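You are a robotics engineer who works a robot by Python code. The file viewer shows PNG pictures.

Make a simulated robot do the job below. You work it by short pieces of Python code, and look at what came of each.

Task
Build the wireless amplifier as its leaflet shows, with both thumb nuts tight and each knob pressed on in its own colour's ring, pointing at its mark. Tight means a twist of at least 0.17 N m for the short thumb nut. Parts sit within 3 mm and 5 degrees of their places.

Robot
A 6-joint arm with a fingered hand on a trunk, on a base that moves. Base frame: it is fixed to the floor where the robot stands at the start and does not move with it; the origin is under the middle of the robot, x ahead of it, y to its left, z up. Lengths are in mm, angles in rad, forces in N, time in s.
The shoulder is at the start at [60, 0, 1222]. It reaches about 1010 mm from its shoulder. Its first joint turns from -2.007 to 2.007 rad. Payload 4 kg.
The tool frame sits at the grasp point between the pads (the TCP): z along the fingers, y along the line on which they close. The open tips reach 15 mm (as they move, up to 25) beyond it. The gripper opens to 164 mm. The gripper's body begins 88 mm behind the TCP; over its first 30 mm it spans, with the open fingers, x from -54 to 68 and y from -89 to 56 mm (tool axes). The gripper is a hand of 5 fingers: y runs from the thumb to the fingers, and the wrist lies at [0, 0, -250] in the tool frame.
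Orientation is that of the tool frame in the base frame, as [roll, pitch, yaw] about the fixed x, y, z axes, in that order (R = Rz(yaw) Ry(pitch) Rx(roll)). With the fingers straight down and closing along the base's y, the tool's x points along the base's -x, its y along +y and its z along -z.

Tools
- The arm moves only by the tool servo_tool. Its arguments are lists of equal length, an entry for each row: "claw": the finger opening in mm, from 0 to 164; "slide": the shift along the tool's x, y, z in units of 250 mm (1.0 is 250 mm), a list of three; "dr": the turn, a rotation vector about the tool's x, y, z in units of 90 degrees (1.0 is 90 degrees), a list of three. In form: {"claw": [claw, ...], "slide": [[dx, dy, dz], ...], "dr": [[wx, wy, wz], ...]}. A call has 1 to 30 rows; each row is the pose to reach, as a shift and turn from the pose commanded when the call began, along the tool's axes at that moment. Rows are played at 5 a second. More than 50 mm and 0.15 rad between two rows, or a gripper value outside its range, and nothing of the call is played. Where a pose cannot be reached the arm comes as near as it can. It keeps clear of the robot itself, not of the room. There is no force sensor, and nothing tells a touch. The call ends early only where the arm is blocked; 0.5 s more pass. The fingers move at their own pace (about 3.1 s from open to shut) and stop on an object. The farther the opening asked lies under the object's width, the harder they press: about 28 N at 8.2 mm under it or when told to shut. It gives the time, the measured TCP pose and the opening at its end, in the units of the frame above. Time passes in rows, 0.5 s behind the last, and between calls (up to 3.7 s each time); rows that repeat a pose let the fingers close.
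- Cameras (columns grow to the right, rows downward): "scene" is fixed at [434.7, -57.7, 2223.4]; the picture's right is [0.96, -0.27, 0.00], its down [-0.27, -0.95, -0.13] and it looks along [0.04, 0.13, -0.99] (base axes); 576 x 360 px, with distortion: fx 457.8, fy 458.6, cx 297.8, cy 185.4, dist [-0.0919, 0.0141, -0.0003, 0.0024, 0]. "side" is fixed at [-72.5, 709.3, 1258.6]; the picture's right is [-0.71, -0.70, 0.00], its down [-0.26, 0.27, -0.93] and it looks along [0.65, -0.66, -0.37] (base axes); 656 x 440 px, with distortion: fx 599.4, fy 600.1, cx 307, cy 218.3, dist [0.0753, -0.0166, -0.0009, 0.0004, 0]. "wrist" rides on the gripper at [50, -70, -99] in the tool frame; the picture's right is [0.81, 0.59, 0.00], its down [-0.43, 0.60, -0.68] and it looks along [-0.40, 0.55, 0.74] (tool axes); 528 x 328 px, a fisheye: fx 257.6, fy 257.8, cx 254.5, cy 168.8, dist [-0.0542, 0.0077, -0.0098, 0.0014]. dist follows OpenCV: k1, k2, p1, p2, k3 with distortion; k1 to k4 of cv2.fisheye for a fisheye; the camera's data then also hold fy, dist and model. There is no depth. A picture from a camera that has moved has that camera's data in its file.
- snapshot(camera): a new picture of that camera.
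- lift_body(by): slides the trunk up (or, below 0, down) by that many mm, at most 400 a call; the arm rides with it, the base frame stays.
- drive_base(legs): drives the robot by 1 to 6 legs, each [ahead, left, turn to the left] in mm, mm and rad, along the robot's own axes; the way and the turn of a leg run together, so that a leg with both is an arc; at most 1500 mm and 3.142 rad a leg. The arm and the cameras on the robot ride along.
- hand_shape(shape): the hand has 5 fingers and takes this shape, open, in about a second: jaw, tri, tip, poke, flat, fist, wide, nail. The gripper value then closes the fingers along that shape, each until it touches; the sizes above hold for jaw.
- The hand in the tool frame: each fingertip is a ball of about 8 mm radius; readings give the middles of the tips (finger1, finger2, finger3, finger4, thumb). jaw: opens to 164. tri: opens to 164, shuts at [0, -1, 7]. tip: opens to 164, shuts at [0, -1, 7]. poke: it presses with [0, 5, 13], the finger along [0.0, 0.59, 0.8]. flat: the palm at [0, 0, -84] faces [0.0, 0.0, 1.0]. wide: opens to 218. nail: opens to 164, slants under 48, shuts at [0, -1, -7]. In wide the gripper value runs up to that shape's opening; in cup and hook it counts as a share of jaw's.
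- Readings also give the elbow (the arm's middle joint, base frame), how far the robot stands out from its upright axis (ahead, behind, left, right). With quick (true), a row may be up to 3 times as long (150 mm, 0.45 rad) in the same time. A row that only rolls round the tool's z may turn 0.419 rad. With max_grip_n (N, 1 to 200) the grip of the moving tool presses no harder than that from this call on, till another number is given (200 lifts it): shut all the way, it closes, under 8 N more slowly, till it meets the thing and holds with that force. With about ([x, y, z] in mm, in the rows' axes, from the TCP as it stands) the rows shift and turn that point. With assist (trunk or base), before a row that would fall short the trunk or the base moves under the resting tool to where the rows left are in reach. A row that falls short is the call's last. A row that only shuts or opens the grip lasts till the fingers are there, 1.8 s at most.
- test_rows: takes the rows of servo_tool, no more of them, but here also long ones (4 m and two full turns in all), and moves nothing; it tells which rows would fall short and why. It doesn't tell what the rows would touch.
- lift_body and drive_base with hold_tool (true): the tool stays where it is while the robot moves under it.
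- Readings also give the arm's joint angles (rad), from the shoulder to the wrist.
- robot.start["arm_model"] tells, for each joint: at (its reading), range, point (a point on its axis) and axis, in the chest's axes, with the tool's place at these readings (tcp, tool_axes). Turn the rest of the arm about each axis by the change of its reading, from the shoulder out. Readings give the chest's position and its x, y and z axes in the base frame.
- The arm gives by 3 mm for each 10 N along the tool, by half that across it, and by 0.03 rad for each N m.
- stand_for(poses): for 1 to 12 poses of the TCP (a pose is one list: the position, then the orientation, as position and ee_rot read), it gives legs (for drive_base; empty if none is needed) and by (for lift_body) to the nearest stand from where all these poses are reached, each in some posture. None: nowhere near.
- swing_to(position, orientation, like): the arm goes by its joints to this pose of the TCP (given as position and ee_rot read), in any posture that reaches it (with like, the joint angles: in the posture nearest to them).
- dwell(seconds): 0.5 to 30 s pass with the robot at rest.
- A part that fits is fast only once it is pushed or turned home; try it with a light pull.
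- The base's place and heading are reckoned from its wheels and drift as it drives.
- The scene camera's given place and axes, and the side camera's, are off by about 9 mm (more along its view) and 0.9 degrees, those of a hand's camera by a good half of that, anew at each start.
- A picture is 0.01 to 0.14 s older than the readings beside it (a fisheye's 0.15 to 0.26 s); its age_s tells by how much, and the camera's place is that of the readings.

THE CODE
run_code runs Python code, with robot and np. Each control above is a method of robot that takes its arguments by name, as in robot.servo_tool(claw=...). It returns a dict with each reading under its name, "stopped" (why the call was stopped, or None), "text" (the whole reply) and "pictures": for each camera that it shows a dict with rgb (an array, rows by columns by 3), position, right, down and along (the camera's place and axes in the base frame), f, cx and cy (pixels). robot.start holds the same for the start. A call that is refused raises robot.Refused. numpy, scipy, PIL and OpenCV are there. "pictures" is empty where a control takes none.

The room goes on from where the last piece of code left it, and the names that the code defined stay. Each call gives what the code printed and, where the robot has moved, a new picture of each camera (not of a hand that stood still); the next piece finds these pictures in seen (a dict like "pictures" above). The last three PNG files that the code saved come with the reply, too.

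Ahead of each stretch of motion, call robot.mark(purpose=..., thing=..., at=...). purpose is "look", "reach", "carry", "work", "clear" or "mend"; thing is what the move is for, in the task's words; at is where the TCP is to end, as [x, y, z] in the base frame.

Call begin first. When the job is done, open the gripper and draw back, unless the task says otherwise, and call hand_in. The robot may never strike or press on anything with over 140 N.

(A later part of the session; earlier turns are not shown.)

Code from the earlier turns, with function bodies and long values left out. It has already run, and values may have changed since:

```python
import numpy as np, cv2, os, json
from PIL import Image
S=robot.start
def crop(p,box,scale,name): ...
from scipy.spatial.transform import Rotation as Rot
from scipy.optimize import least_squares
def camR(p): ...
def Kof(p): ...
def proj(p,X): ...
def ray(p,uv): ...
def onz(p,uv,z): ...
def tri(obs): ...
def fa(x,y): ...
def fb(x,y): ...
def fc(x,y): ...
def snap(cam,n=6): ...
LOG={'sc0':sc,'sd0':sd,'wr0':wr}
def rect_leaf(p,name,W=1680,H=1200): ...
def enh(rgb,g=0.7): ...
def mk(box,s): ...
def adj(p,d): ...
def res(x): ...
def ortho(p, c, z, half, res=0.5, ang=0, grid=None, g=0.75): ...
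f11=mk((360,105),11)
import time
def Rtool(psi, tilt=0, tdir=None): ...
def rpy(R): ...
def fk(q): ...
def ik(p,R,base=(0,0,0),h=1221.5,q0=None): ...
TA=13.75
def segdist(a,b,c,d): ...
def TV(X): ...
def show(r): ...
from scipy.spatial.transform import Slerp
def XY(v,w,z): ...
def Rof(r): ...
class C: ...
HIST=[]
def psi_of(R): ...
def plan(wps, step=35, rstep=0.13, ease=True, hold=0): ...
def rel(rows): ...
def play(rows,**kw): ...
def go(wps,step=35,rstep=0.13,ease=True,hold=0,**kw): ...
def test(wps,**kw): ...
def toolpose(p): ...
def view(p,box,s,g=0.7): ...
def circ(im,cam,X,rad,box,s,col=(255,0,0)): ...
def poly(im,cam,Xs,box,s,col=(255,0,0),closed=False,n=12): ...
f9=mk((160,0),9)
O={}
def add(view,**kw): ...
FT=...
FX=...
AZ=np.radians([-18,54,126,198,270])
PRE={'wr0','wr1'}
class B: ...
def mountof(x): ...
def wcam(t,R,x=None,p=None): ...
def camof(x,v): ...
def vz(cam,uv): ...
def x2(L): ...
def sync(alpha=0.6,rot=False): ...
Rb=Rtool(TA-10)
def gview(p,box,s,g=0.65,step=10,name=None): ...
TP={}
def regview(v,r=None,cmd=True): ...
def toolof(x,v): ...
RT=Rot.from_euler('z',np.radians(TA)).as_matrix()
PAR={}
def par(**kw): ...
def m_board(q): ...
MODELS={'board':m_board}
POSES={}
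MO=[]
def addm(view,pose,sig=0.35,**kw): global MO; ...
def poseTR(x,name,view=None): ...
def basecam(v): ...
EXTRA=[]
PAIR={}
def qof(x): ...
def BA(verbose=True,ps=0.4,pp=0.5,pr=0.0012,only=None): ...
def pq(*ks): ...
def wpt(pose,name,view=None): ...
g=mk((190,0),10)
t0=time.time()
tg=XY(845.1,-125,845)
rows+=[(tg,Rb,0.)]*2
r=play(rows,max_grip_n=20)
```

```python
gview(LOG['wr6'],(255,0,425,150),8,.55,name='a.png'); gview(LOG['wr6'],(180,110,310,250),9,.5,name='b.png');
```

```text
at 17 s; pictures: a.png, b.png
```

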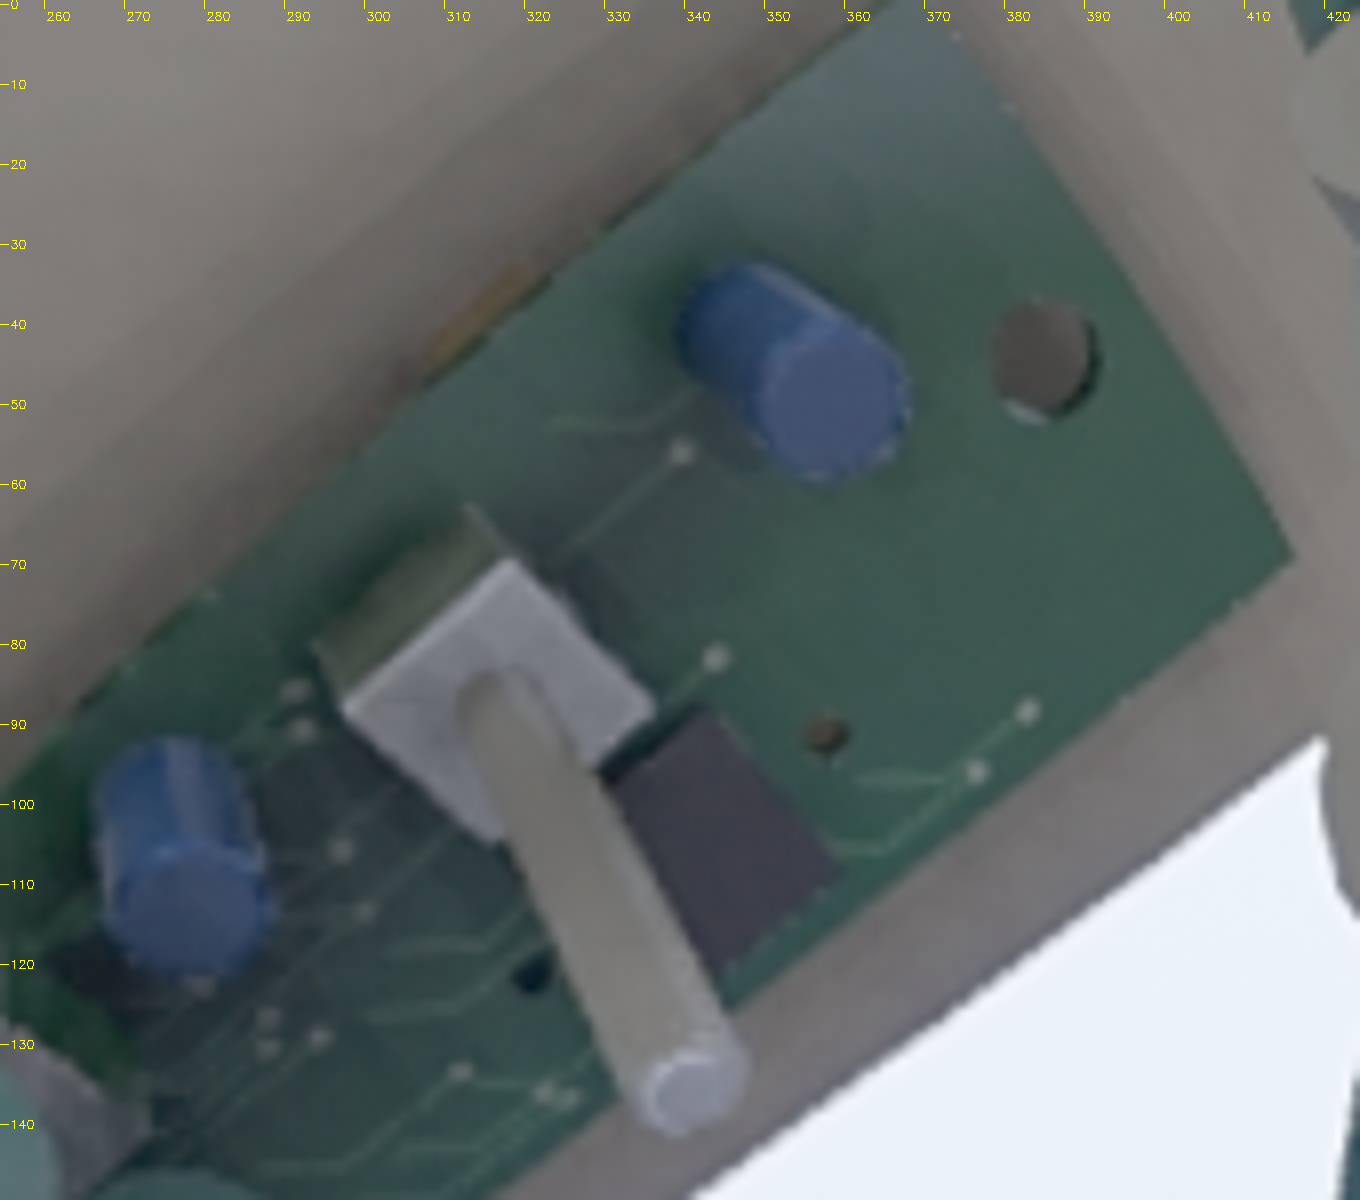

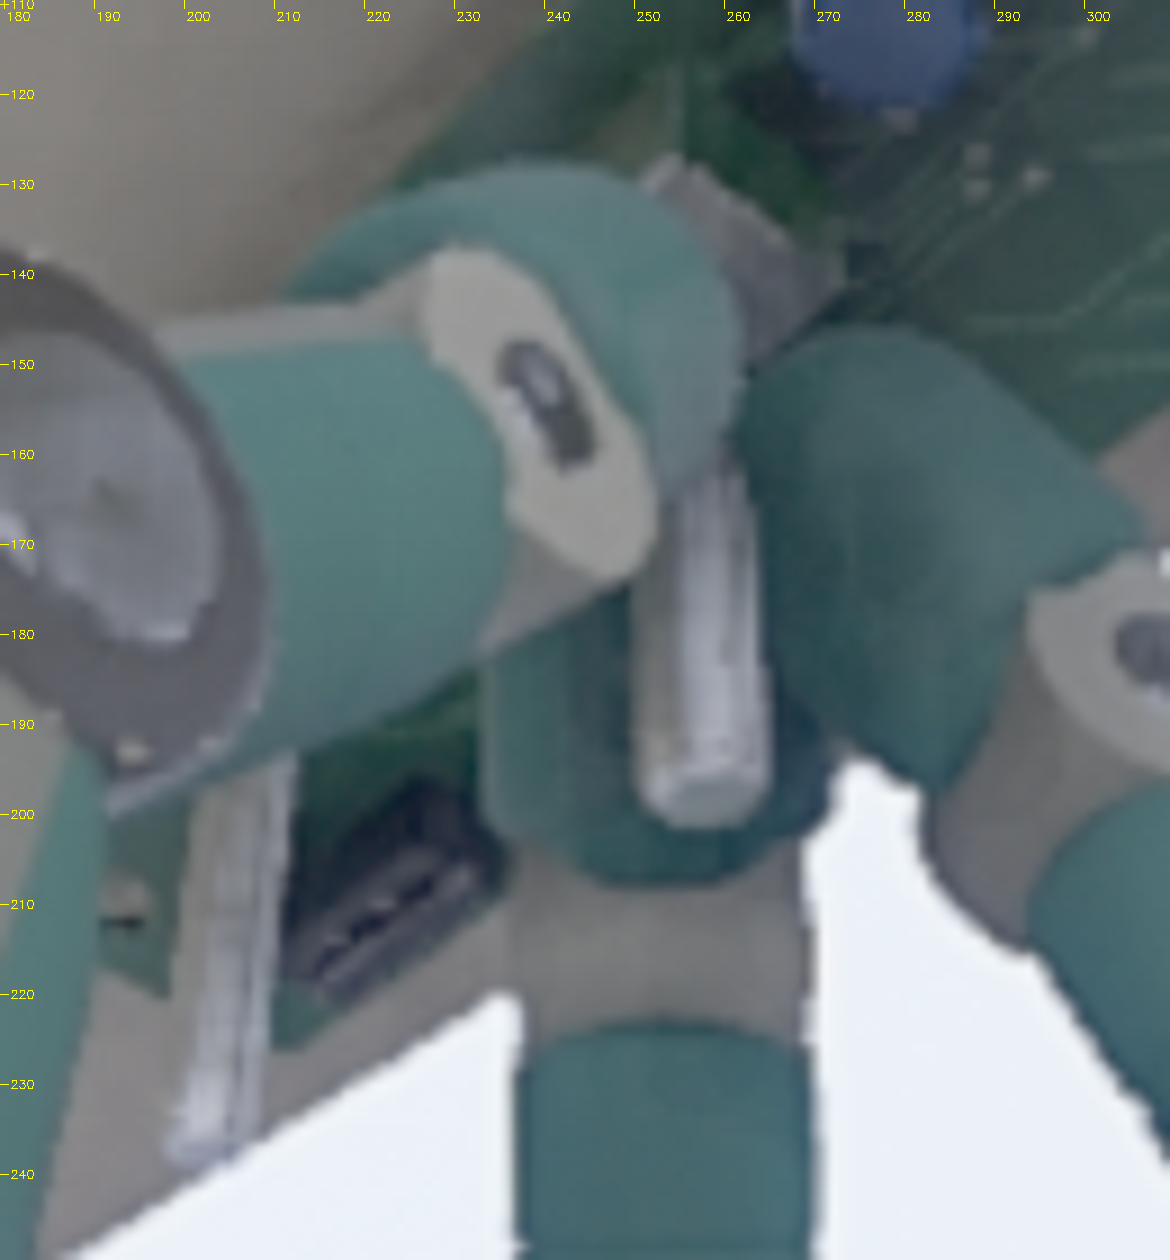

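```python
POSES['b1']=dict(model='board',prior=[857,-124,809,0,0,2],sig=[20,20,20,3,3,10])
g=mk((255,0),8); addm('wr6','b1',BL=g(1297,557),holeL=g(1046,359),c1=g(834,402),c2=g(192,915),p1FL=g(511,556),p1FR=g(338,711),p1BL=g(659,708),sh1=g(690,1090),pinL=g(827,735),pinR=g(533,977))
g=mk((180,110),9); addm('wr6','b1',sig=.5,p2FL=g(674,150),p2BL=g(850,275),sh2=g(703,795),sh3=g(208,1148),holeR=g(118,903))
addm('wr6','b1',sig=.8,fBL=g(512,880),fBR=g(335,1008),fFL=g(440,840))
BA(verbose=['wr6']); pq(*PAR)
t,R=toolof(B.x,'wr6')
print('shaft in tool',R.T@(wpt('b1','sh2')-t),R.T@(wpt('b1',(B.q['pv'],0,29))-t))
```

```text
wr6 b1 rms 0.33 {'p2BL': [0.7, 0.7], 'holeR': [-0.7, 0.1], 'fBL': [-0.9, -0.1]} d [-0. -0. -0.] [ 0. -0. -0.]
mount [-1.73  4.26  9.22] [0.01 0.51 0.29] +- [0.66 0.85 1.35] [0.11 0.11 0.17]
b0 [ 856.98 -123.86  808.74    0.1     0.04    2.17] +- [0.84 0.82 1.8  0.18 0.22 0.19]
b1 [ 858.03 -123.6   811.64    0.33    1.62    2.16] +- [0.93 0.86 1.57 0.2  0.37 0.23]
{'bL': (97.28, 0.42), 'bW': (25.71, 0.22), 'hs': (88.49, 0.39), 'pv': (-11.94, 0.27), 'ps': (44.29, 0.21), 'pv2': (7.19, 0.09), 'pw2': (7.23, 0.08), 'ph': (10.41, 0.55), 'sh': (49.52, 0.67), 'ch': (13.58, 0.94), 'c1v': (-14.72, 0.43), 'c1w': (72.6, 0.35), 'c2v': (-16.95, 0.43), 'c2w': (21.96, 0.33), 'c3v': (-15.35, 0.52), 'c3w': (-70.22, 0.58), 'hv': (11.92, 0.19), 'hw': (44.35, 0.23), 'hp': (14.13, 0.14), 'kv': (14.29, 0.53), 'kw': (-19.93, 0.46), 'kL': (19.61, 0.19), 'kW': (4.63, 0.16), 'kh': (6.91, 1.24), 'fv': (13.2, 0.98), 'fw': (-64.58, 1.47), 'fL': (11.46, 0.42), 'fW': (3.27, 0.35), 'fh': (9.16, 1.56)}
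shaft in tool [  0.49   2.93 -16.46] [0.58 2.38 4.05]
at 17 s; pictures: none, as the robot has not moved
```

```python
robot.mark(purpose='carry',thing='circuit board',at=list(XY(845,-125,875)))
r=go([(XY(845,-125,875),None,None)],step=8); print(r['fingertips'])
LOG['wr7']=snap('wrist',6); regview('wr7',r)
gview(LOG['wr7'],(255,0,425,150),8,.55,name='a.png'); gview(LOG['wr7'],(180,110,310,250),9,.5,name='b.png');
```

```text
t 18.8 cmd [ 845. -125.  875.] psi 3.7 | err [-1.31 -0.32  3.1 ] rot [-0.18 -0.    0.1 ] w 0.2 q [-0.131, 1.276, 0.0, 1.248, -0.005, 0.616, 0.066] chest z 1369.9
[[88.8, -29.7, 5.6], [5.3, 7.6, 7.7], [-4.8, 4.9, 6.2], [-90.3, -28.7, 5.4], [0.9, -6.5, 5.2]]
at 19 s; pictures: scene, wrist, side, a.png, b.png
```

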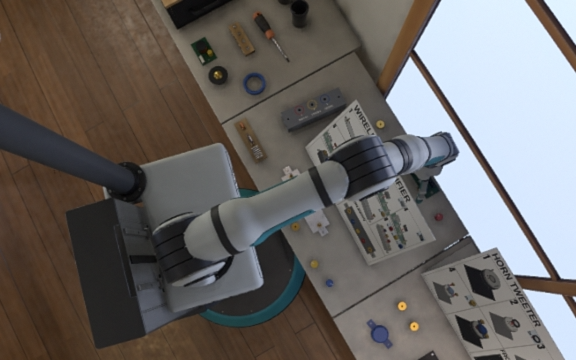

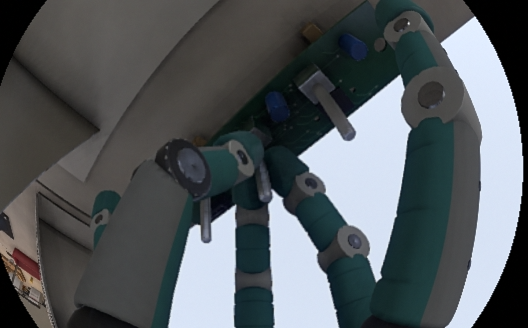

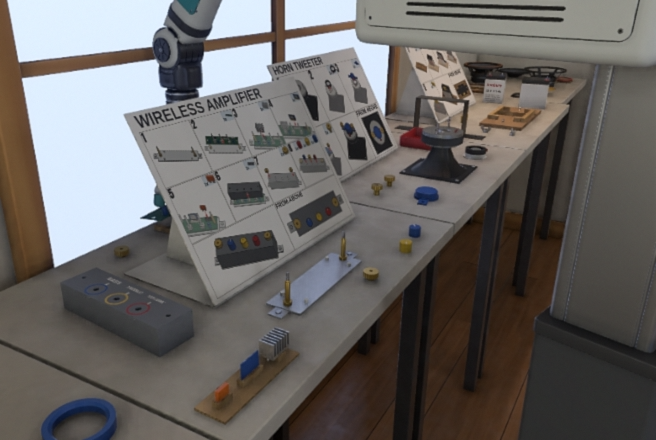

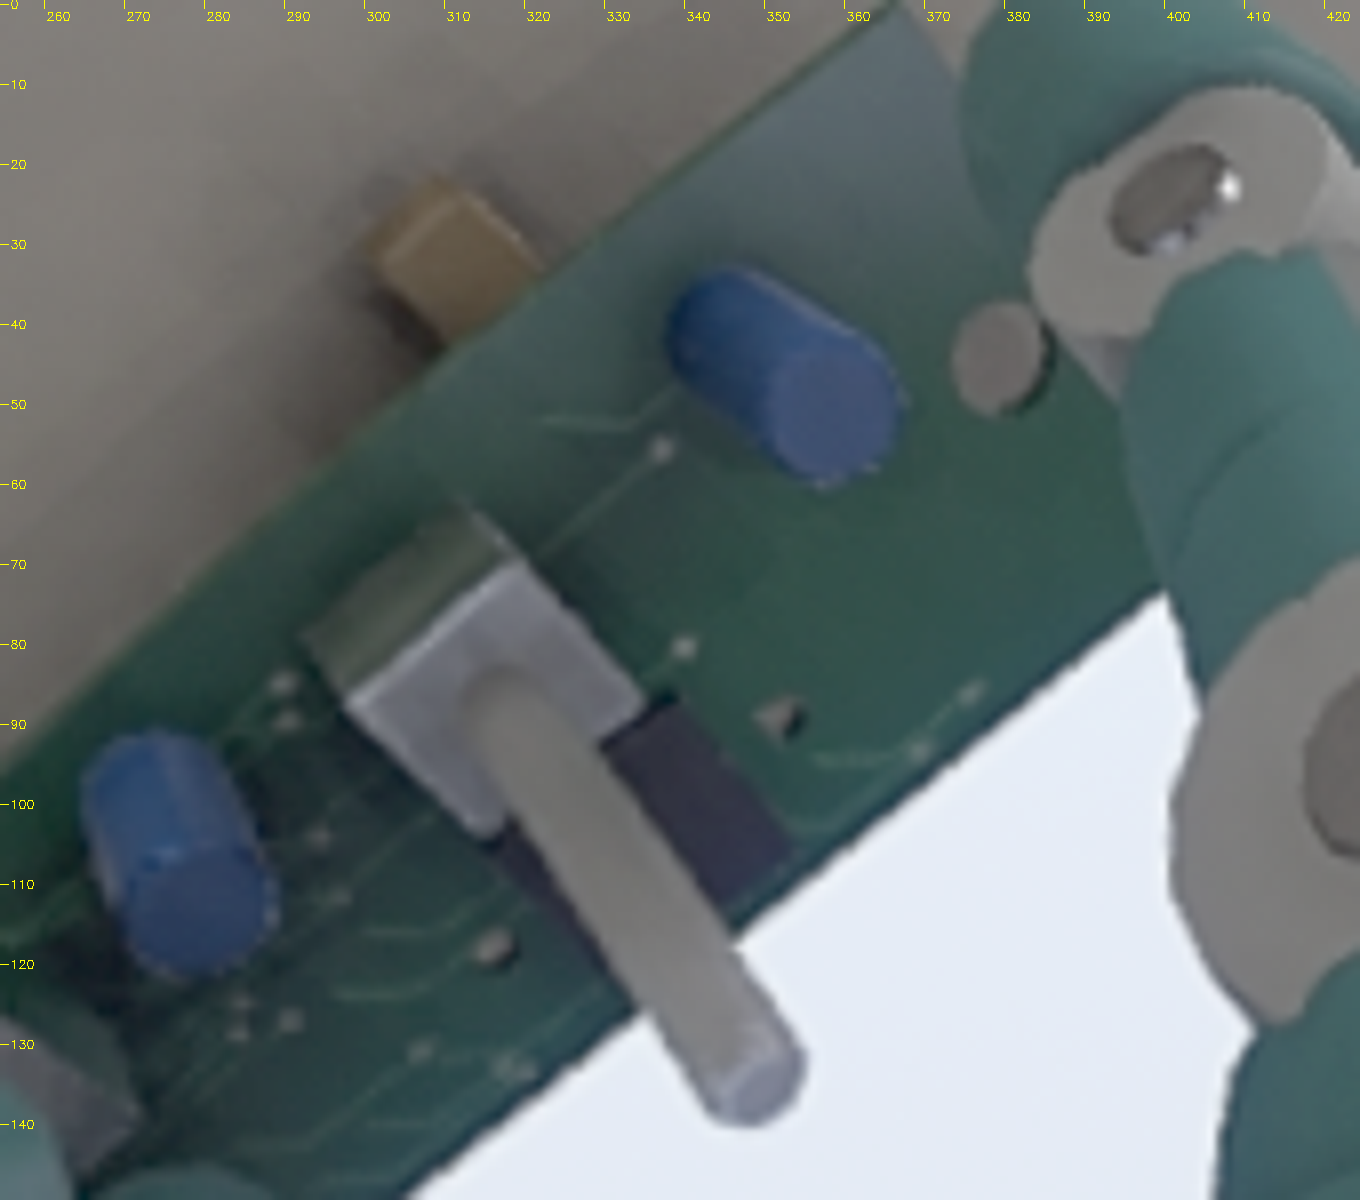

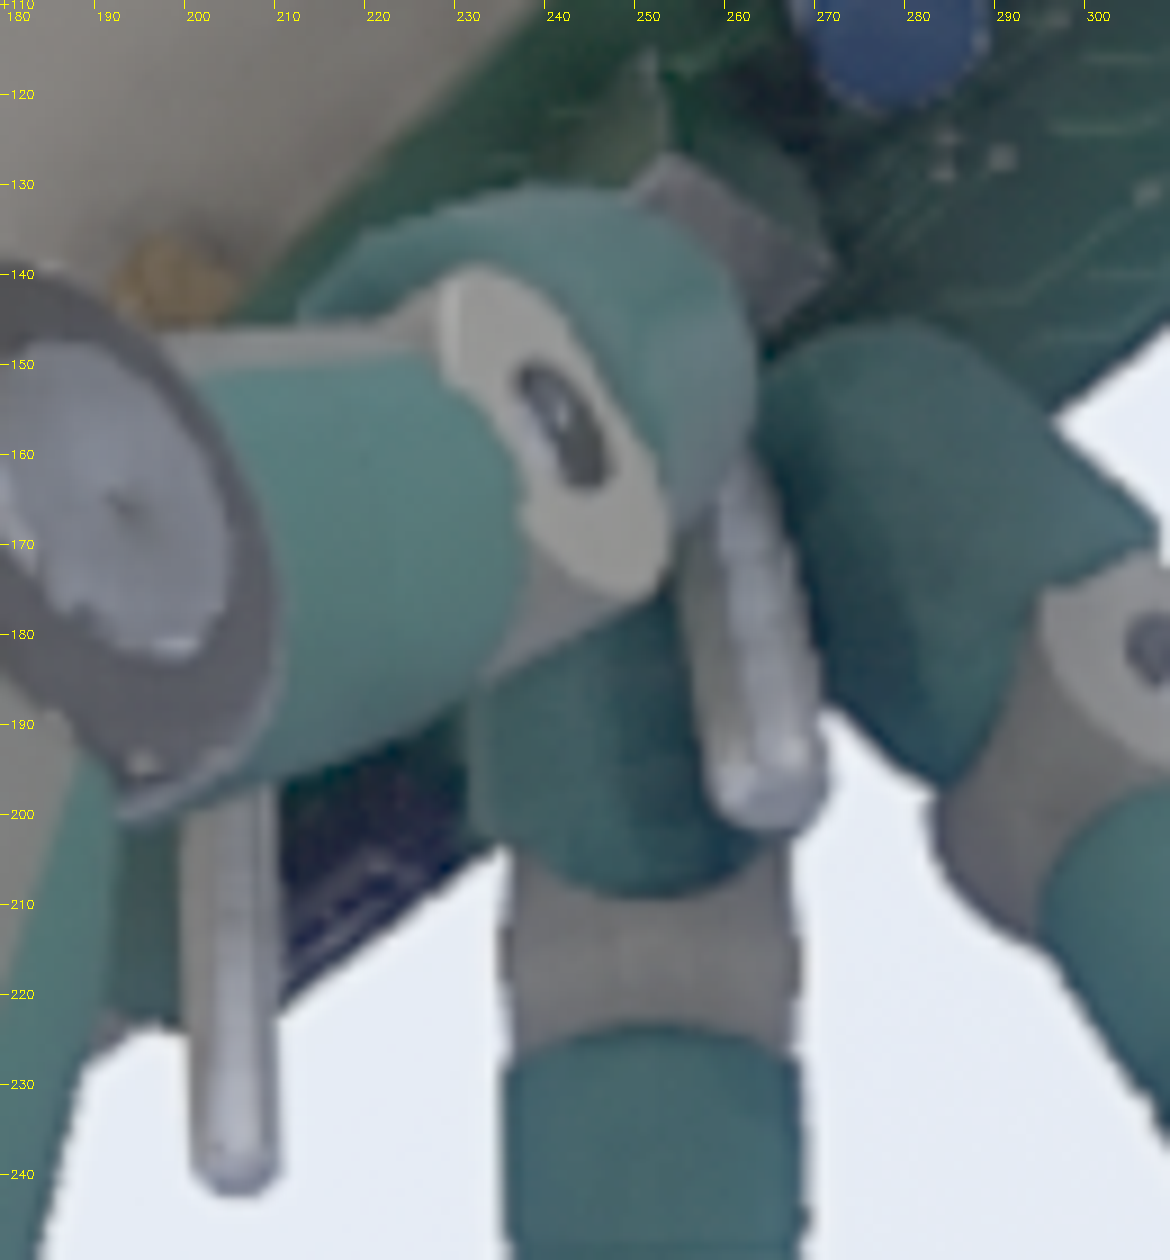

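```python
POSES['b2']=dict(model='board',prior=[857,-124,841,0,0,2],sig=[20,20,20,15,15,10])
g=mk((255,0),8); addm('wr7','b2',holeL=g(1004,359),c1=g(835,415),c2=g(198,912),p1FL=g(518,560),p1FR=g(343,706),p1BL=g(649,704),p1BR=g(484,843),sh1=g(757,1087),pinL=g(781,718),pinR=g(495,947))
g=mk((180,110),9); addm('wr7','b2',sig=.5,p2FL=g(668,152),p2BL=g(840,268),sh2=g(770,797),sh3=g(238,1172))
BA(verbose=['wr7'])
t,R=toolof(B.x,'wr7')
print('shaft in tool',R.T@(wpt('b2','sh2')-t),R.T@(wpt('b2',(B.q['pv'],0,29))-t))
for k in('sh1','sh3','c1','c3','holeL','holeR'): print(k,R.T@(wpt('b2',k)-t))
```

```text
wr7 b2 rms 0.30 {'pinR': [-0.0, 0.7], 'sh2': [0.9, -0.2]} d [ 0.  0. -0.] [ 0. -0.  0.]
mount [-1.74  4.26  9.21] [0.01 0.51 0.29] +- [0.66 0.85 1.34] [0.11 0.11 0.17]
b0 [ 857.02 -123.81  808.55    0.08    0.07    2.15] +- [0.84 0.81 1.8  0.18 0.22 0.19]
b1 [ 858.03 -123.54  811.48    0.32    1.55    2.16] +- [0.92 0.86 1.56 0.2  0.34 0.23]
b2 [ 855.97 -125.84  841.76   -2.95    7.27   -0.59] +- [0.92 0.86 1.58 0.25 0.41 0.26]
shaft in tool [  2.96   5.43 -16.12] [1.56 3.01 4.5 ]
sh1 [ 46.57  -2.01 -14.04]
sh3 [-40.65  12.87 -18.21]
c1 [ 71.47 -13.73  21.96]
c3 [-68.92   9.68  15.19]
holeL [88.69 -3.42 38.92]
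holeR [-85.58  26.31  30.59]
at 19 s; pictures: none, as the robot has not moved
```

```python
r=robot.dwell(seconds=1.5); C.last=r; print(r['width'],r['fingertips'])
LOG['wr8']=snap('wrist',6); regview('wr8',r)
a=view(LOG['wr7'],(150,0,480,260),2.4,.55); b=view(LOG['wr8'],(150,0,480,260),2.4,.55)
Image.fromarray(np.hstack([a,b])).save('a.png')
```

```text
0.0 [[88.8, -29.7, 5.6], [6.8, 8.1, 7.3], [-4.0, 5.4, 6.4], [-88.7, -28.6, 3.8], [0.8, -6.9, 5.8]]
at 20 s; pictures: scene, wrist, side, a.png
```

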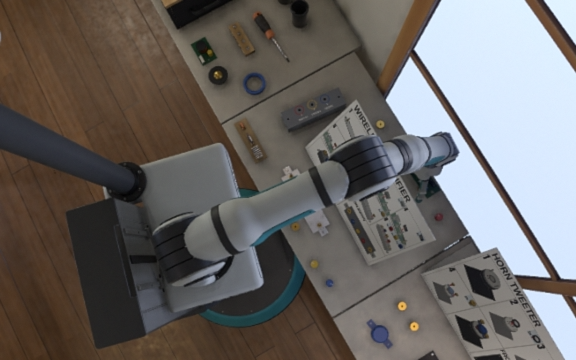

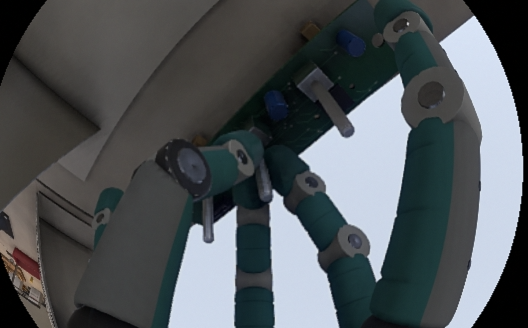

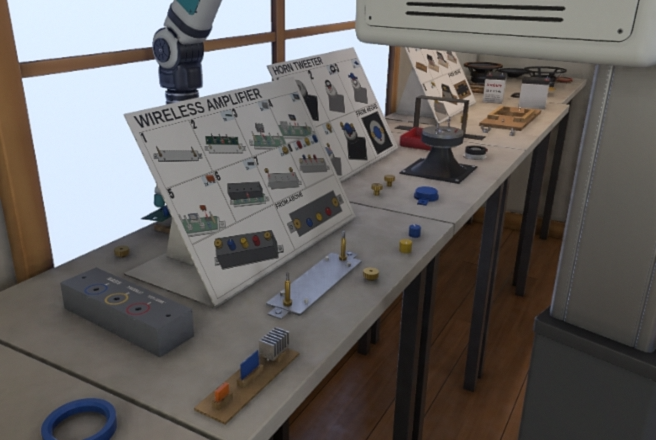

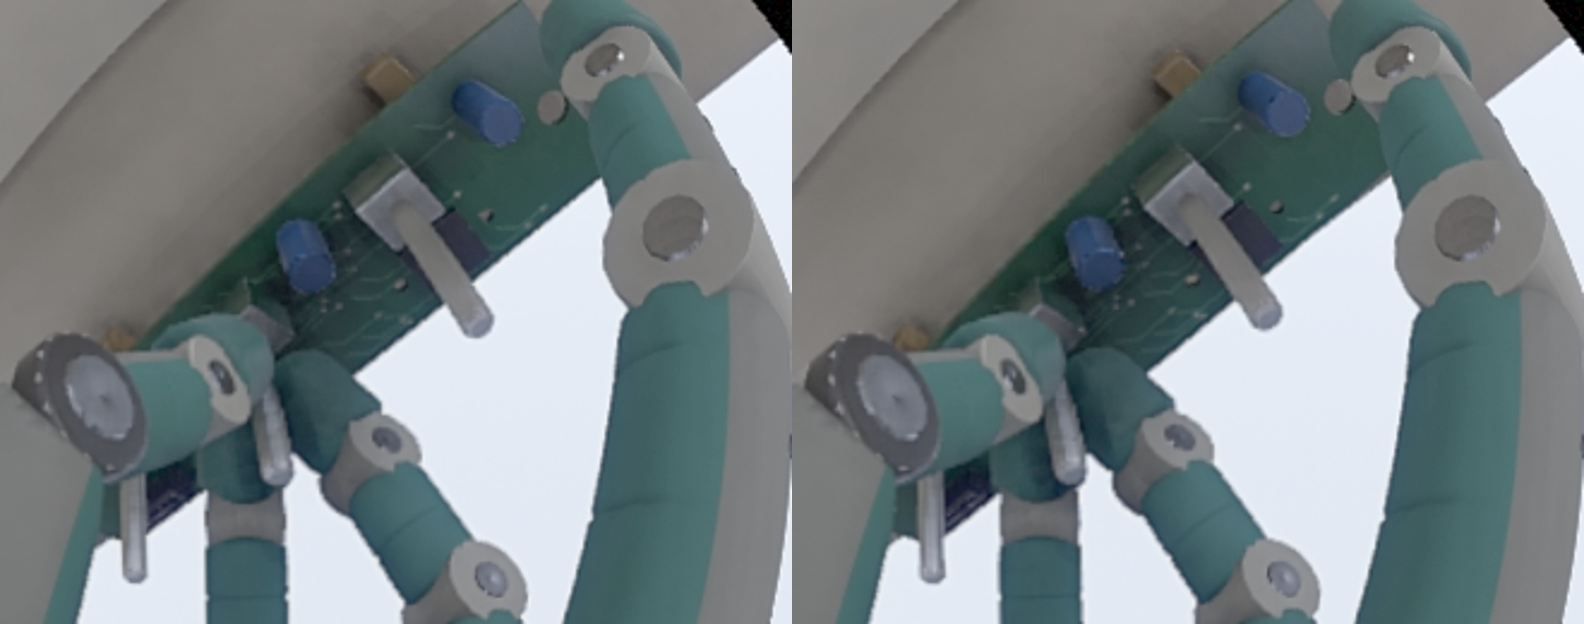

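```python
def track(v0,v1,pose0,names=None,win=11,init=None):
    ms=[m for m in MO if m[0]==v0 and m[1]==pose0 and (names is None or m[2] in names)]
    def gr(v):
        g=cv2.resize(enh(LOG[v]['rgb'],.55),None,fx=3,fy=3,interpolation=cv2.INTER_CUBIC); return g
    A,Bi=gr(v0),gr(v1); out={}
    for m in ms:
        c=np.round((m[3]+.5)*3-.5).astype(int); h=win*3//2; s=24
        c1=c if init is None else np.round((init[m[2]]+.5)*3-.5).astype(int)
        T=cv2.getRectSubPix(A,(2*h+1,2*h+1),tuple(map(float,c))); I=cv2.getRectSubPix(Bi,(2*(h+s)+1,2*(h+s)+1),tuple(map(float,c1)))
        M=cv2.matchTemplate(I,T,cv2.TM_CCOEFF_NORMED); _,mx,_,(i,j)=cv2.minMaxLoc(M)
        if mx<.75 or i in(0,2*s) or j in(0,2*s): print('lost',m[2],round(mx,2)); continue
        sub=lambda a,b,c:.5*(a-c)/(a-2*b+c)
        d=np.array([i-s+sub(*M[j,i-1:i+2]),j-s+sub(*M[j-1:j+2,i])])
        out[m[2]]=m[3]+(d+c1-c)/3
    return out
o=track('wr7','wr8','b2'); 
POSES['b3']=dict(model='board',prior=[857,-124,841,0,0,2],sig=[20,20,20,15,15,10]); addm('wr8','b3',**o)
BA(verbose=['wr8'],only=['@b3'])
t,R=toolof(B.x,'wr8')
print('shaft in tool',R.T@(wpt('b3','sh2')-t),R.T@(wpt('b3',(B.q['pv'],0,29))-t))
gview(LOG['wr8'],(200,110,310,220),10,.5,name='b.png');
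```

```text
lost c1 0.55
wr8 b3 rms 0.37 {'sh1': [-0.0, 1.0]} d [0. 0. 0.] [0. 0. 0.]
b3 [ 855.8  -125.46  840.57   -2.77    7.65    1.11] +- [0.23 0.11 0.24 0.26 0.36 0.17]
shaft in tool [  3.23   5.27 -15.96] [1.8  2.78 4.65]
at 20 s; pictures: b.png
```

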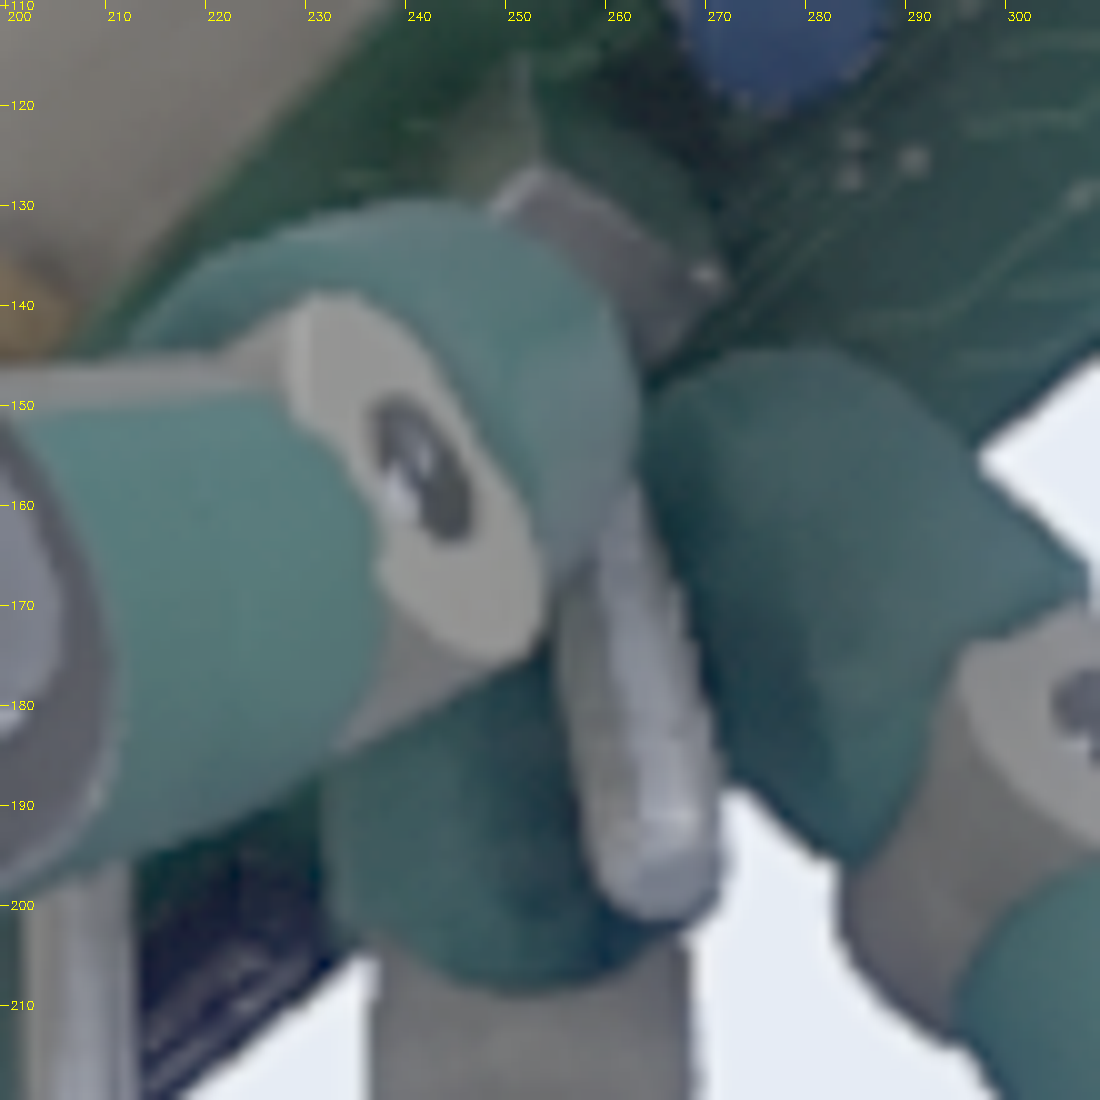

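```python
def inhand(pose,view):
    t,R=toolof(B.x,view); tb,Rb_=poseTR(B.x,pose,view); return R.T@(tb-t),R.T@Rb_
def toolfor(ih,tb,Rb_):
    R=Rb_@ih[1].T; return tb-R@ih[0],R
def RZ(d): return Rot.from_euler('z',d,degrees=True).as_matrix()
def smooth(wps,step=30,rstep=.1,k=2,ramp=3):
    rows=plan(wps,step/6,rstep/6,ease=False); rows=[(C.p,C.R,C.w)]+rows
    P=np.array([r[0] for r in rows]); n=len(P); m=k*3
    Pp=np.vstack([2*P[0]-P[m:0:-1],P,2*P[-1]-P[-2:-m-2:-1]]); ker=np.hanning(2*m+3)[1:-1]; ker/=ker.sum()
    P=np.array([np.convolve(Pp[:,i],ker,'valid') for i in range(3)]).T
    N=int(np.ceil((n-1)/6))+ramp; v=np.minimum(1,np.minimum(np.arange(1,N+1),np.arange(N,0,-1))/(ramp+1)); s=np.cumsum(v); s=s/s[-1]*(n-1)
    sl=Slerp(np.arange(n),Rot.from_matrix(np.array([r[1] for r in rows]))); Wd=[r[2] for r in rows]
    return [(np.array([np.interp(t,np.arange(n),P[:,i]) for i in range(3)]),sl(min(t,n-1)).as_matrix(),float(np.interp(t,np.arange(n),Wd))) for t in s]
ih=inhand('b3','wr8')
tp,Rp=toolfor(ih,XY(511.5,-35.8,882),RZ(TA-.3)); print(TV(tp),psi_of(Rp),Rp[:,2])
Rmid=Slerp([0,1],Rot.from_matrix([Rb,Rp]))(.5).as_matrix()
rows=smooth([(XY(847,-125,950),Rb,None),(XY(844,-125,996),Rb,None),(XY(835,-124,1066),Rb,None),(XY(825,-120,1142),Rb,None),(XY(670,-70,1142),Rmid,None),(XY(520,-36,965),Rp,None),(tp,Rp,None)],step=34,k=2)
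print(len(rows)); print(np.array([TV(r[0])[0] for r in rows]).round().tolist())
print(robot.test_rows(**rel(rows[:30]))['text'])
```

```text
[[495.79 -37.14 915.14]] 2.0108643273336697 [ 0.12  0.07 -0.99]
25
[[845.0, -125.0, 883.0], [846.0, -125.0, 900.0], [846.0, -125.0, 924.0], [846.0, -125.0, 957.0], [844.0, -125.0, 990.0], [841.0, -125.0, 1022.0], [836.0, -124.0, 1055.0], [832.0, -123.0, 1087.0], [828.0, -121.0, 1119.0], [814.0, -116.0, 1140.0], [784.0, -107.0, 1142.0], [753.0, -97.0, 1142.0], [722.0, -87.0, 1142.0], [691.0, -77.0, 1142.0], [663.0, -69.0, 1132.0], [642.0, -64.0, 1109.0], [621.0, -59.0, 1084.0], [600.0, -54.0, 1059.0], [579.0, -49.0, 1035.0], [558.0, -45.0, 1010.0], [537.0, -40.0, 985.0], [518.0, -37.0, 959.0], [507.0, -37.0, 937.0], [499.0, -37.0, 923.0], [496.0, -37.0, 915.0]]
would fall short: row 20, 21, 22, 23, 24, 25 (row 20: the arm can't take that pose from this posture; short by 6.0 mm and 0.0 rad; another posture of the arm reaches the last pose; with assist the robot looks for a place from which the rows are in reach)
fingertips at the last pose, as now bent (base frame): [[459.0, 170.0, 914.0], [499.0, 90.0, 909.0], [497.0, 78.0, 910.0], [467.0, -8.0, 901.0], [486.0, 82.0, 909.0]]
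at 20 s; pictures: scene, wrist, side
```

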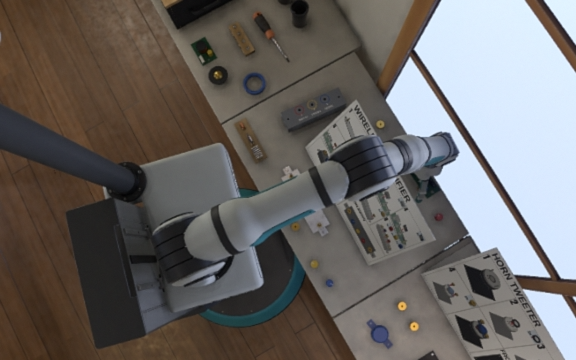

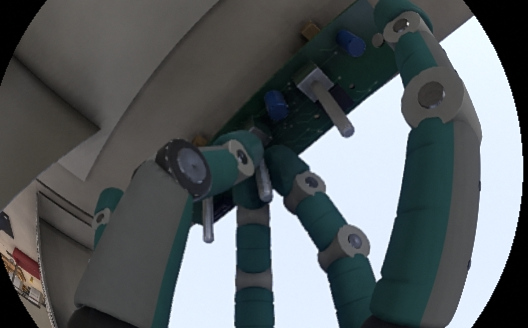

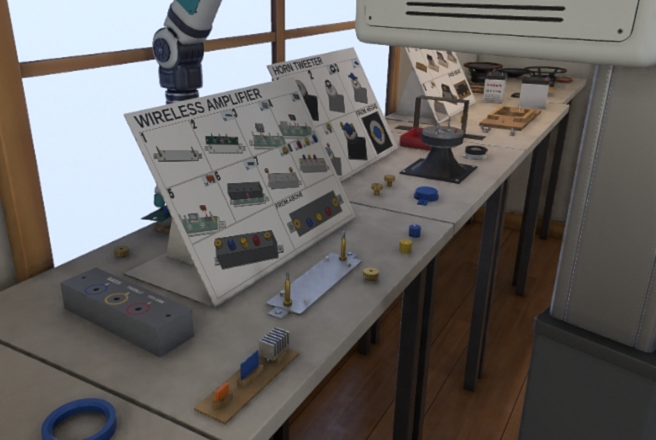

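```python
BASE=(179,0.9,-0.0026)
def ikrows(rows,h=None,q0=None):
    q=np.array(C.last['joint angles'] if q0 is None else q0,float); h=h or C.last['chest position'][2]
    for p,R,w in rows:
        q,e,P=ik(p,R,BASE,h,q); print(TV(p)[0].round(),q,round(e,1))
ikrows(rows[14:],q0=[-.2,.3,0,2,0,.6,.1])
Rv=Rtool(TA-11.5)
rows=smooth([(XY(847,-125,950),Rb,None),(XY(844,-125,996),Rb,None),(XY(835,-124,1066),Rb,None),(XY(825,-120,1142),Rb,None),(XY(675,-70,1142),Rv,None),(XY(525,-36,955),Rv,None),(XY(500,-35,917),Rv,None)],step=34,k=2)
print(); ikrows(rows[14:],q0=[-.2,.3,0,2,0,.6,.1])
print(robot.test_rows(**rel(rows[:30]))['text'])
```

```text
[ 663.  -69. 1132.] [-0.2   0.33  0.    2.2   0.05  0.54  0.1 ] 0.0
[ 642.  -64. 1109.] [-0.21  0.35 -0.    2.28  0.07  0.45  0.09] 0.0
[ 621.  -59. 1084.] [-0.22  0.37 -0.    2.34  0.09  0.34  0.08] 0.0
[ 600.  -54. 1059.] [-0.22  0.41 -0.    2.4   0.15  0.24  0.04] 0.0
[ 579.  -49. 1035.] [-0.24  0.46 -0.    2.45  0.29  0.13 -0.1 ] 0.0
[ 558.  -45. 1010.] [-0.25  0.53  0.    2.49  1.52  0.04 -1.32] 0.0
[537. -40. 985.] [-0.26  0.61 -0.    2.53  2.83  0.13 -2.61] 0.0
[518. -37. 959.] [-0.28  0.71  0.    2.54  2.98  0.25 -2.75] 0.0
[507. -37. 937.] [-0.28  0.8   0.    2.53  3.02  0.32 -2.79] 0.0
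[499. -37. 923.] [-0.28  0.86  0.    2.52  3.03  0.37 -2.8 ] 0.0
[496. -37. 915.] [-0.28  0.89  0.    2.52  3.04  0.39 -2.81] 0.0

[ 668.  -69. 1132.] [-0.21  0.38  0.    2.13 -0.    0.64  0.17] 0.0
[ 648.  -64. 1108.] [-0.22  0.39 -0.    2.2  -0.    0.55  0.18] 0.0
[ 628.  -59. 1083.] [-0.23  0.42 -0.    2.25 -0.    0.47  0.19] 0.0
[ 607.  -55. 1058.] [-0.25  0.46 -0.    2.31 -0.    0.38  0.2 ] 0.0
[ 587.  -50. 1033.] [-0.26  0.51  0.    2.35 -0.    0.28  0.22] 0.0
[ 567.  -46. 1008.] [-0.27  0.57  0.    2.39 -0.    0.19  0.23] 0.0
[547. -41. 983.] [-0.29  0.63 -0.    2.42  0.    0.09  0.25] 0.0
[527. -37. 957.] [-0.31  0.71  0.    2.44 -0.   -0.01  0.27] 0.0
[513. -36. 937.] [-0.32  0.78 -0.    2.44 -0.   -0.08  0.27] 0.0
[504. -35. 924.] [-0.32  0.83 -0.    2.44 -0.   -0.13  0.28] 0.0
[500. -35. 917.] [-0.32  0.85  0.    2.44 -0.   -0.15  0.28] 0.0
every row is in reach
fingertips at the last pose, as now bent (base frame): [[462.0, 173.0, 913.0], [502.0, 92.0, 910.0], [500.0, 81.0, 912.0], [469.0, -5.0, 913.0], [488.0, 85.0, 912.0]]
at 20 s; pictures: scene, wrist, side
```

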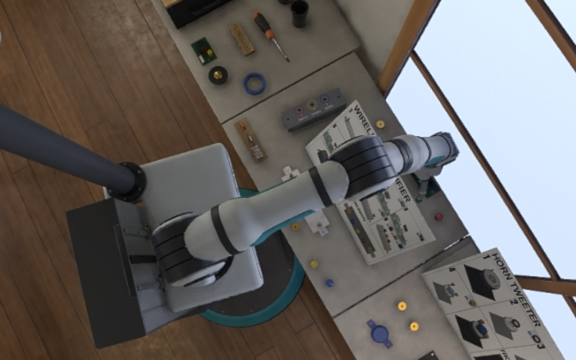

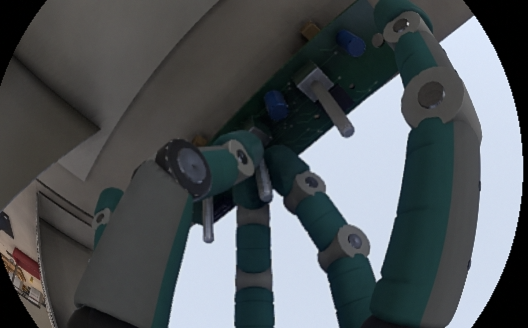

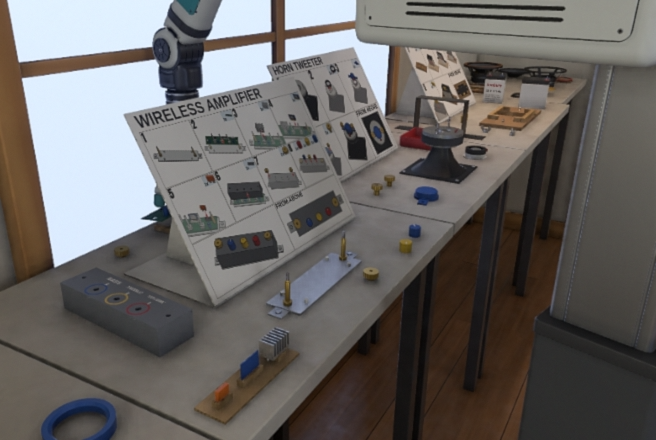

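```python
C.R=Rot.from_rotvec(XY(-0.17,0.05,0.1)*np.pi/180).as_matrix()@C.R
rows=smooth([(XY(847,-125,950),Rb,None),(XY(844,-125,996),Rb,None),(XY(835,-124,1066),Rb,None),(XY(825,-120,1142),Rb,None),(XY(675,-70,1142),Rv,None),(XY(525,-36,955),Rv,None),(XY(501,-35,917),Rv,None)],step=30,k=2)
print(len(rows))
robot.mark(purpose='carry',thing='circuit board',at=list(rows[-1][0]))
r=play(rows); print(r['fingertips'])
def shots(n,cams=('wrist','side'),k=5):
    for c in cams:
        key={'wrist':'wr','side':'sd','scene':'sc'}[c]+str(n); LOG[key]=snap(c,k)
        if c=='wrist': regview(key,C.last)
shots(9)
gview(LOG['wr9'],(150,0,450,260),4.6,.55,20,name='a.png'); gview(LOG['sd9'],(250,170,390,330),8,.7,name='b.png');
```

```text
27
t 27.0 cmd [501. -35. 917.] psi 2.3 | err [ 0.62  1.1  -0.8 ] rot [0.37 0.08 0.05] w 0.0 q [-0.318, 0.852, 0.0, 2.44, -0.044, -0.15, 0.316] chest z 1370.3
[[88.8, -29.7, 5.6], [6.5, 7.3, 7.0], [-5.0, 5.8, 6.6], [-88.7, -28.6, 3.8], [0.8, -6.9, 5.8]]
at 27 s; pictures: scene, wrist, side, a.png, b.png
```

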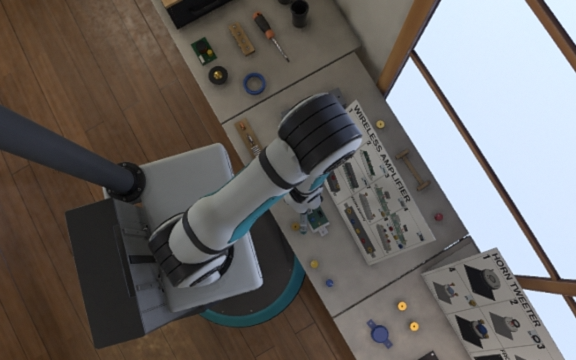

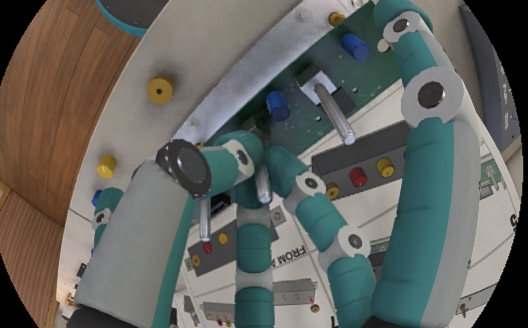

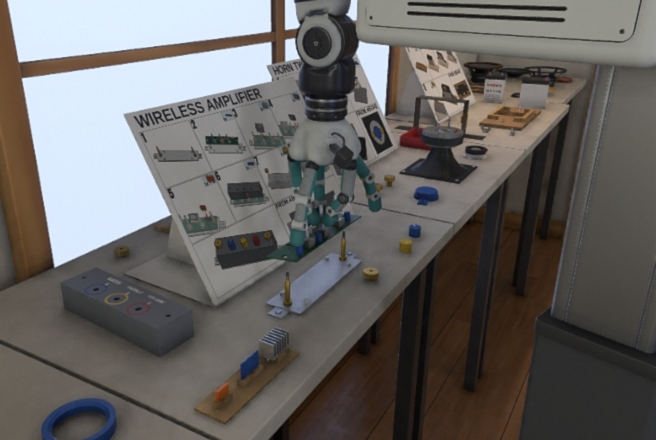

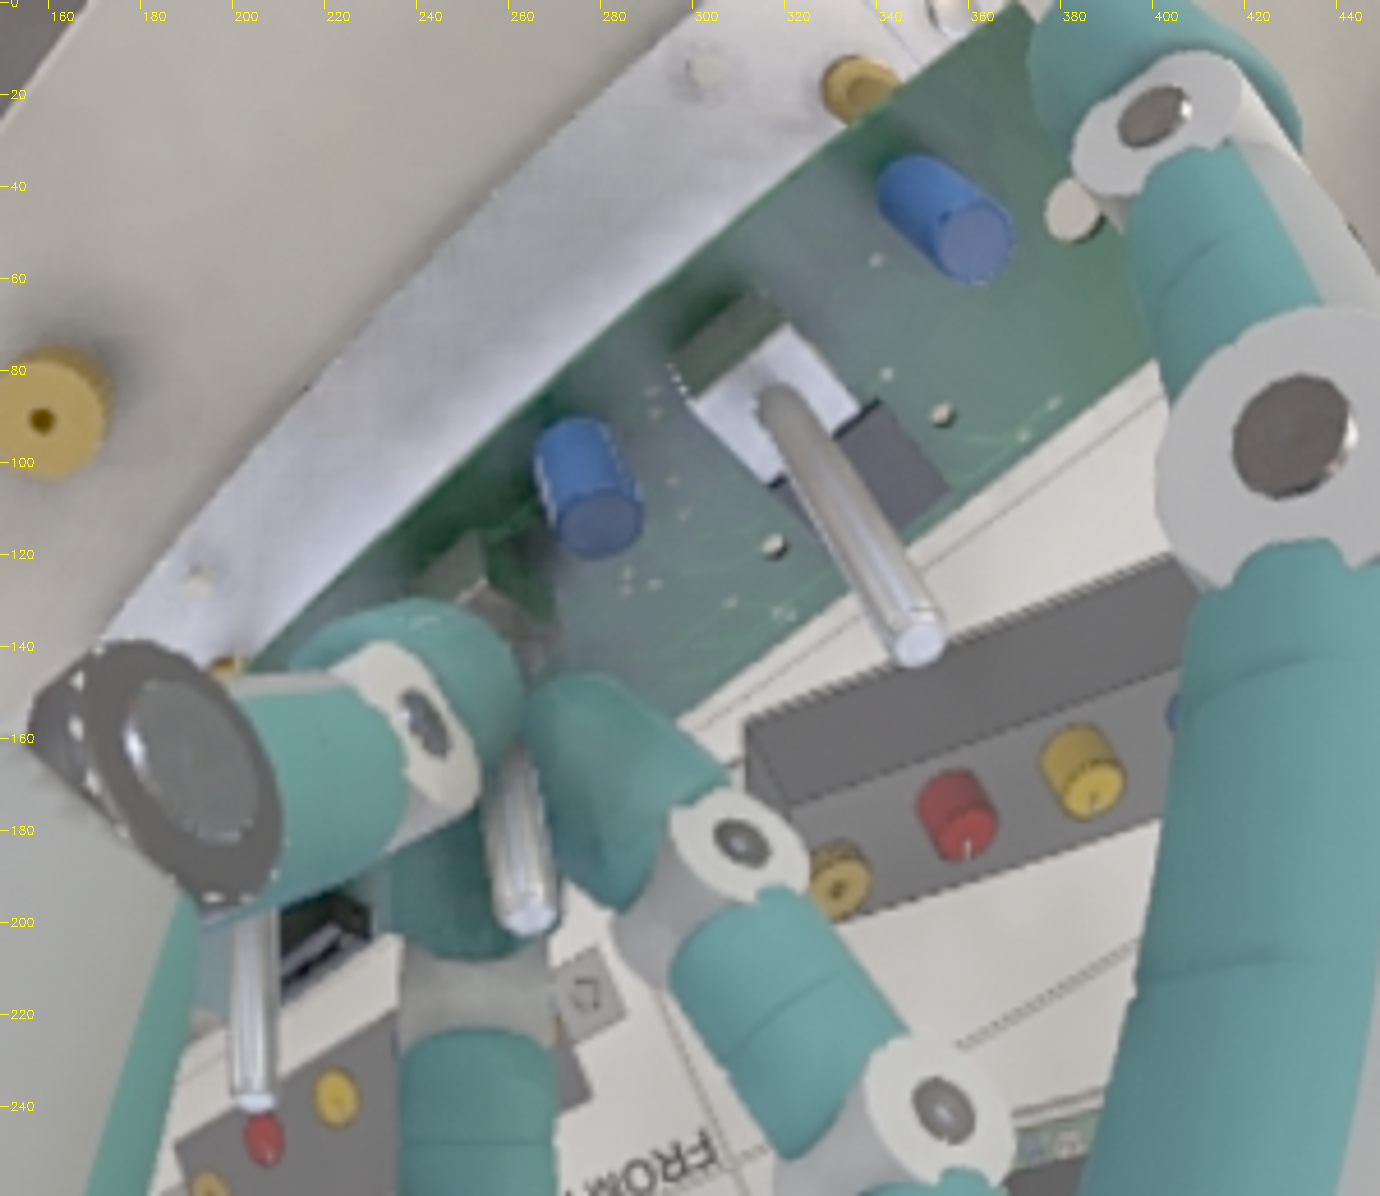

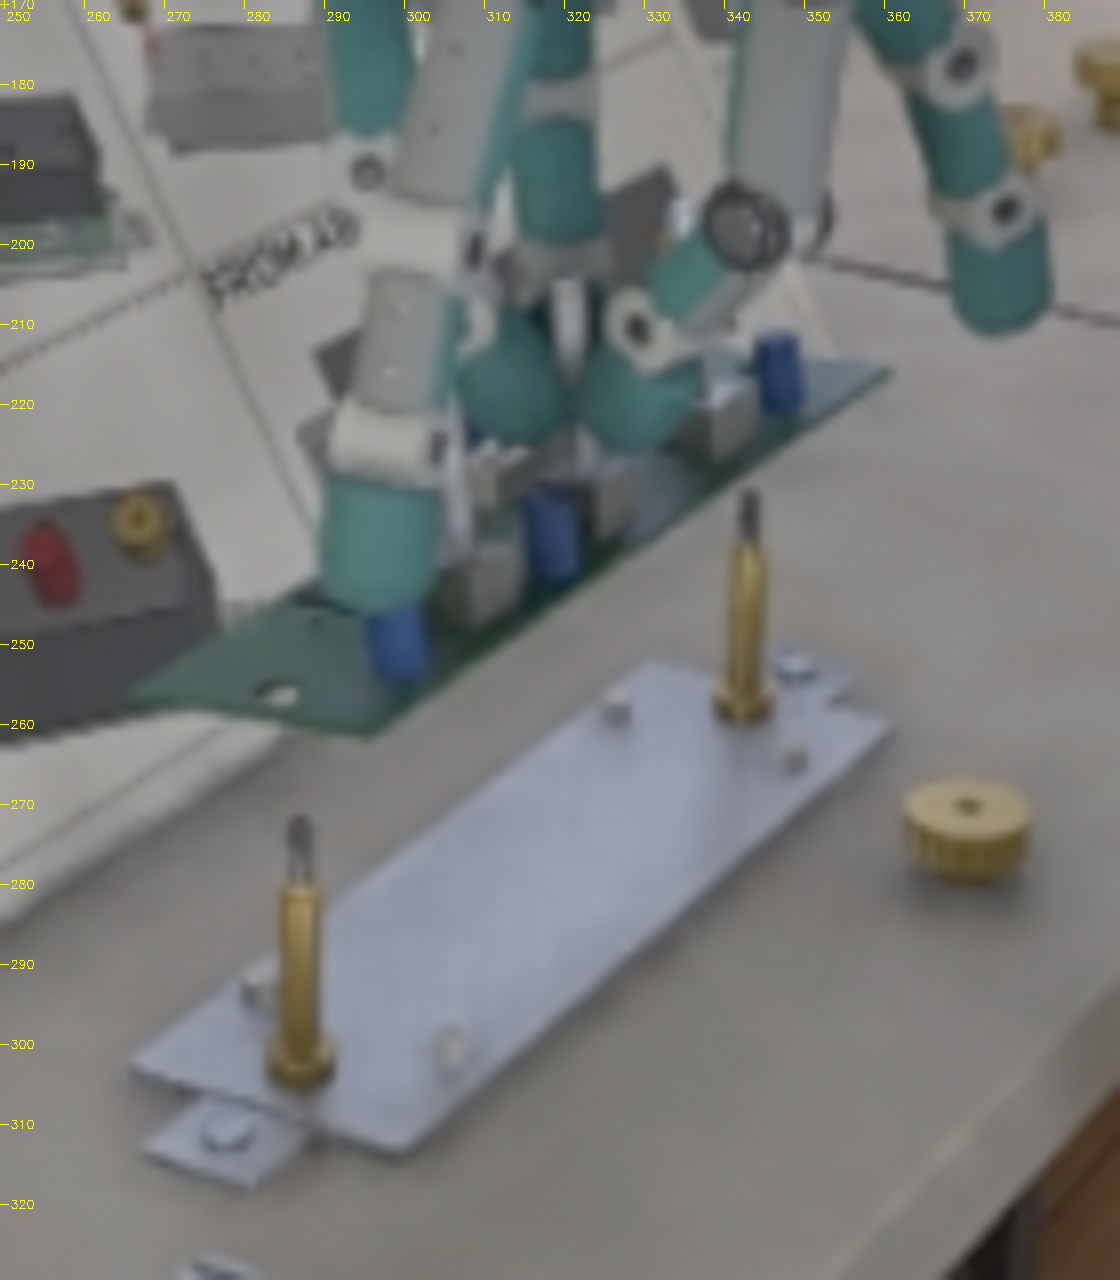

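```python
gview(LOG['wr9'],(255,0,405,150),9,.9,name='a.png'); gview(LOG['wr9'],(140,65,290,250),7,.9,name='b.png'); gview(LOG['sc0'],(272,158,338,244),14,.9,name='c.png');
```

```text
at 27 s; pictures: a.png, b.png, c.png
```

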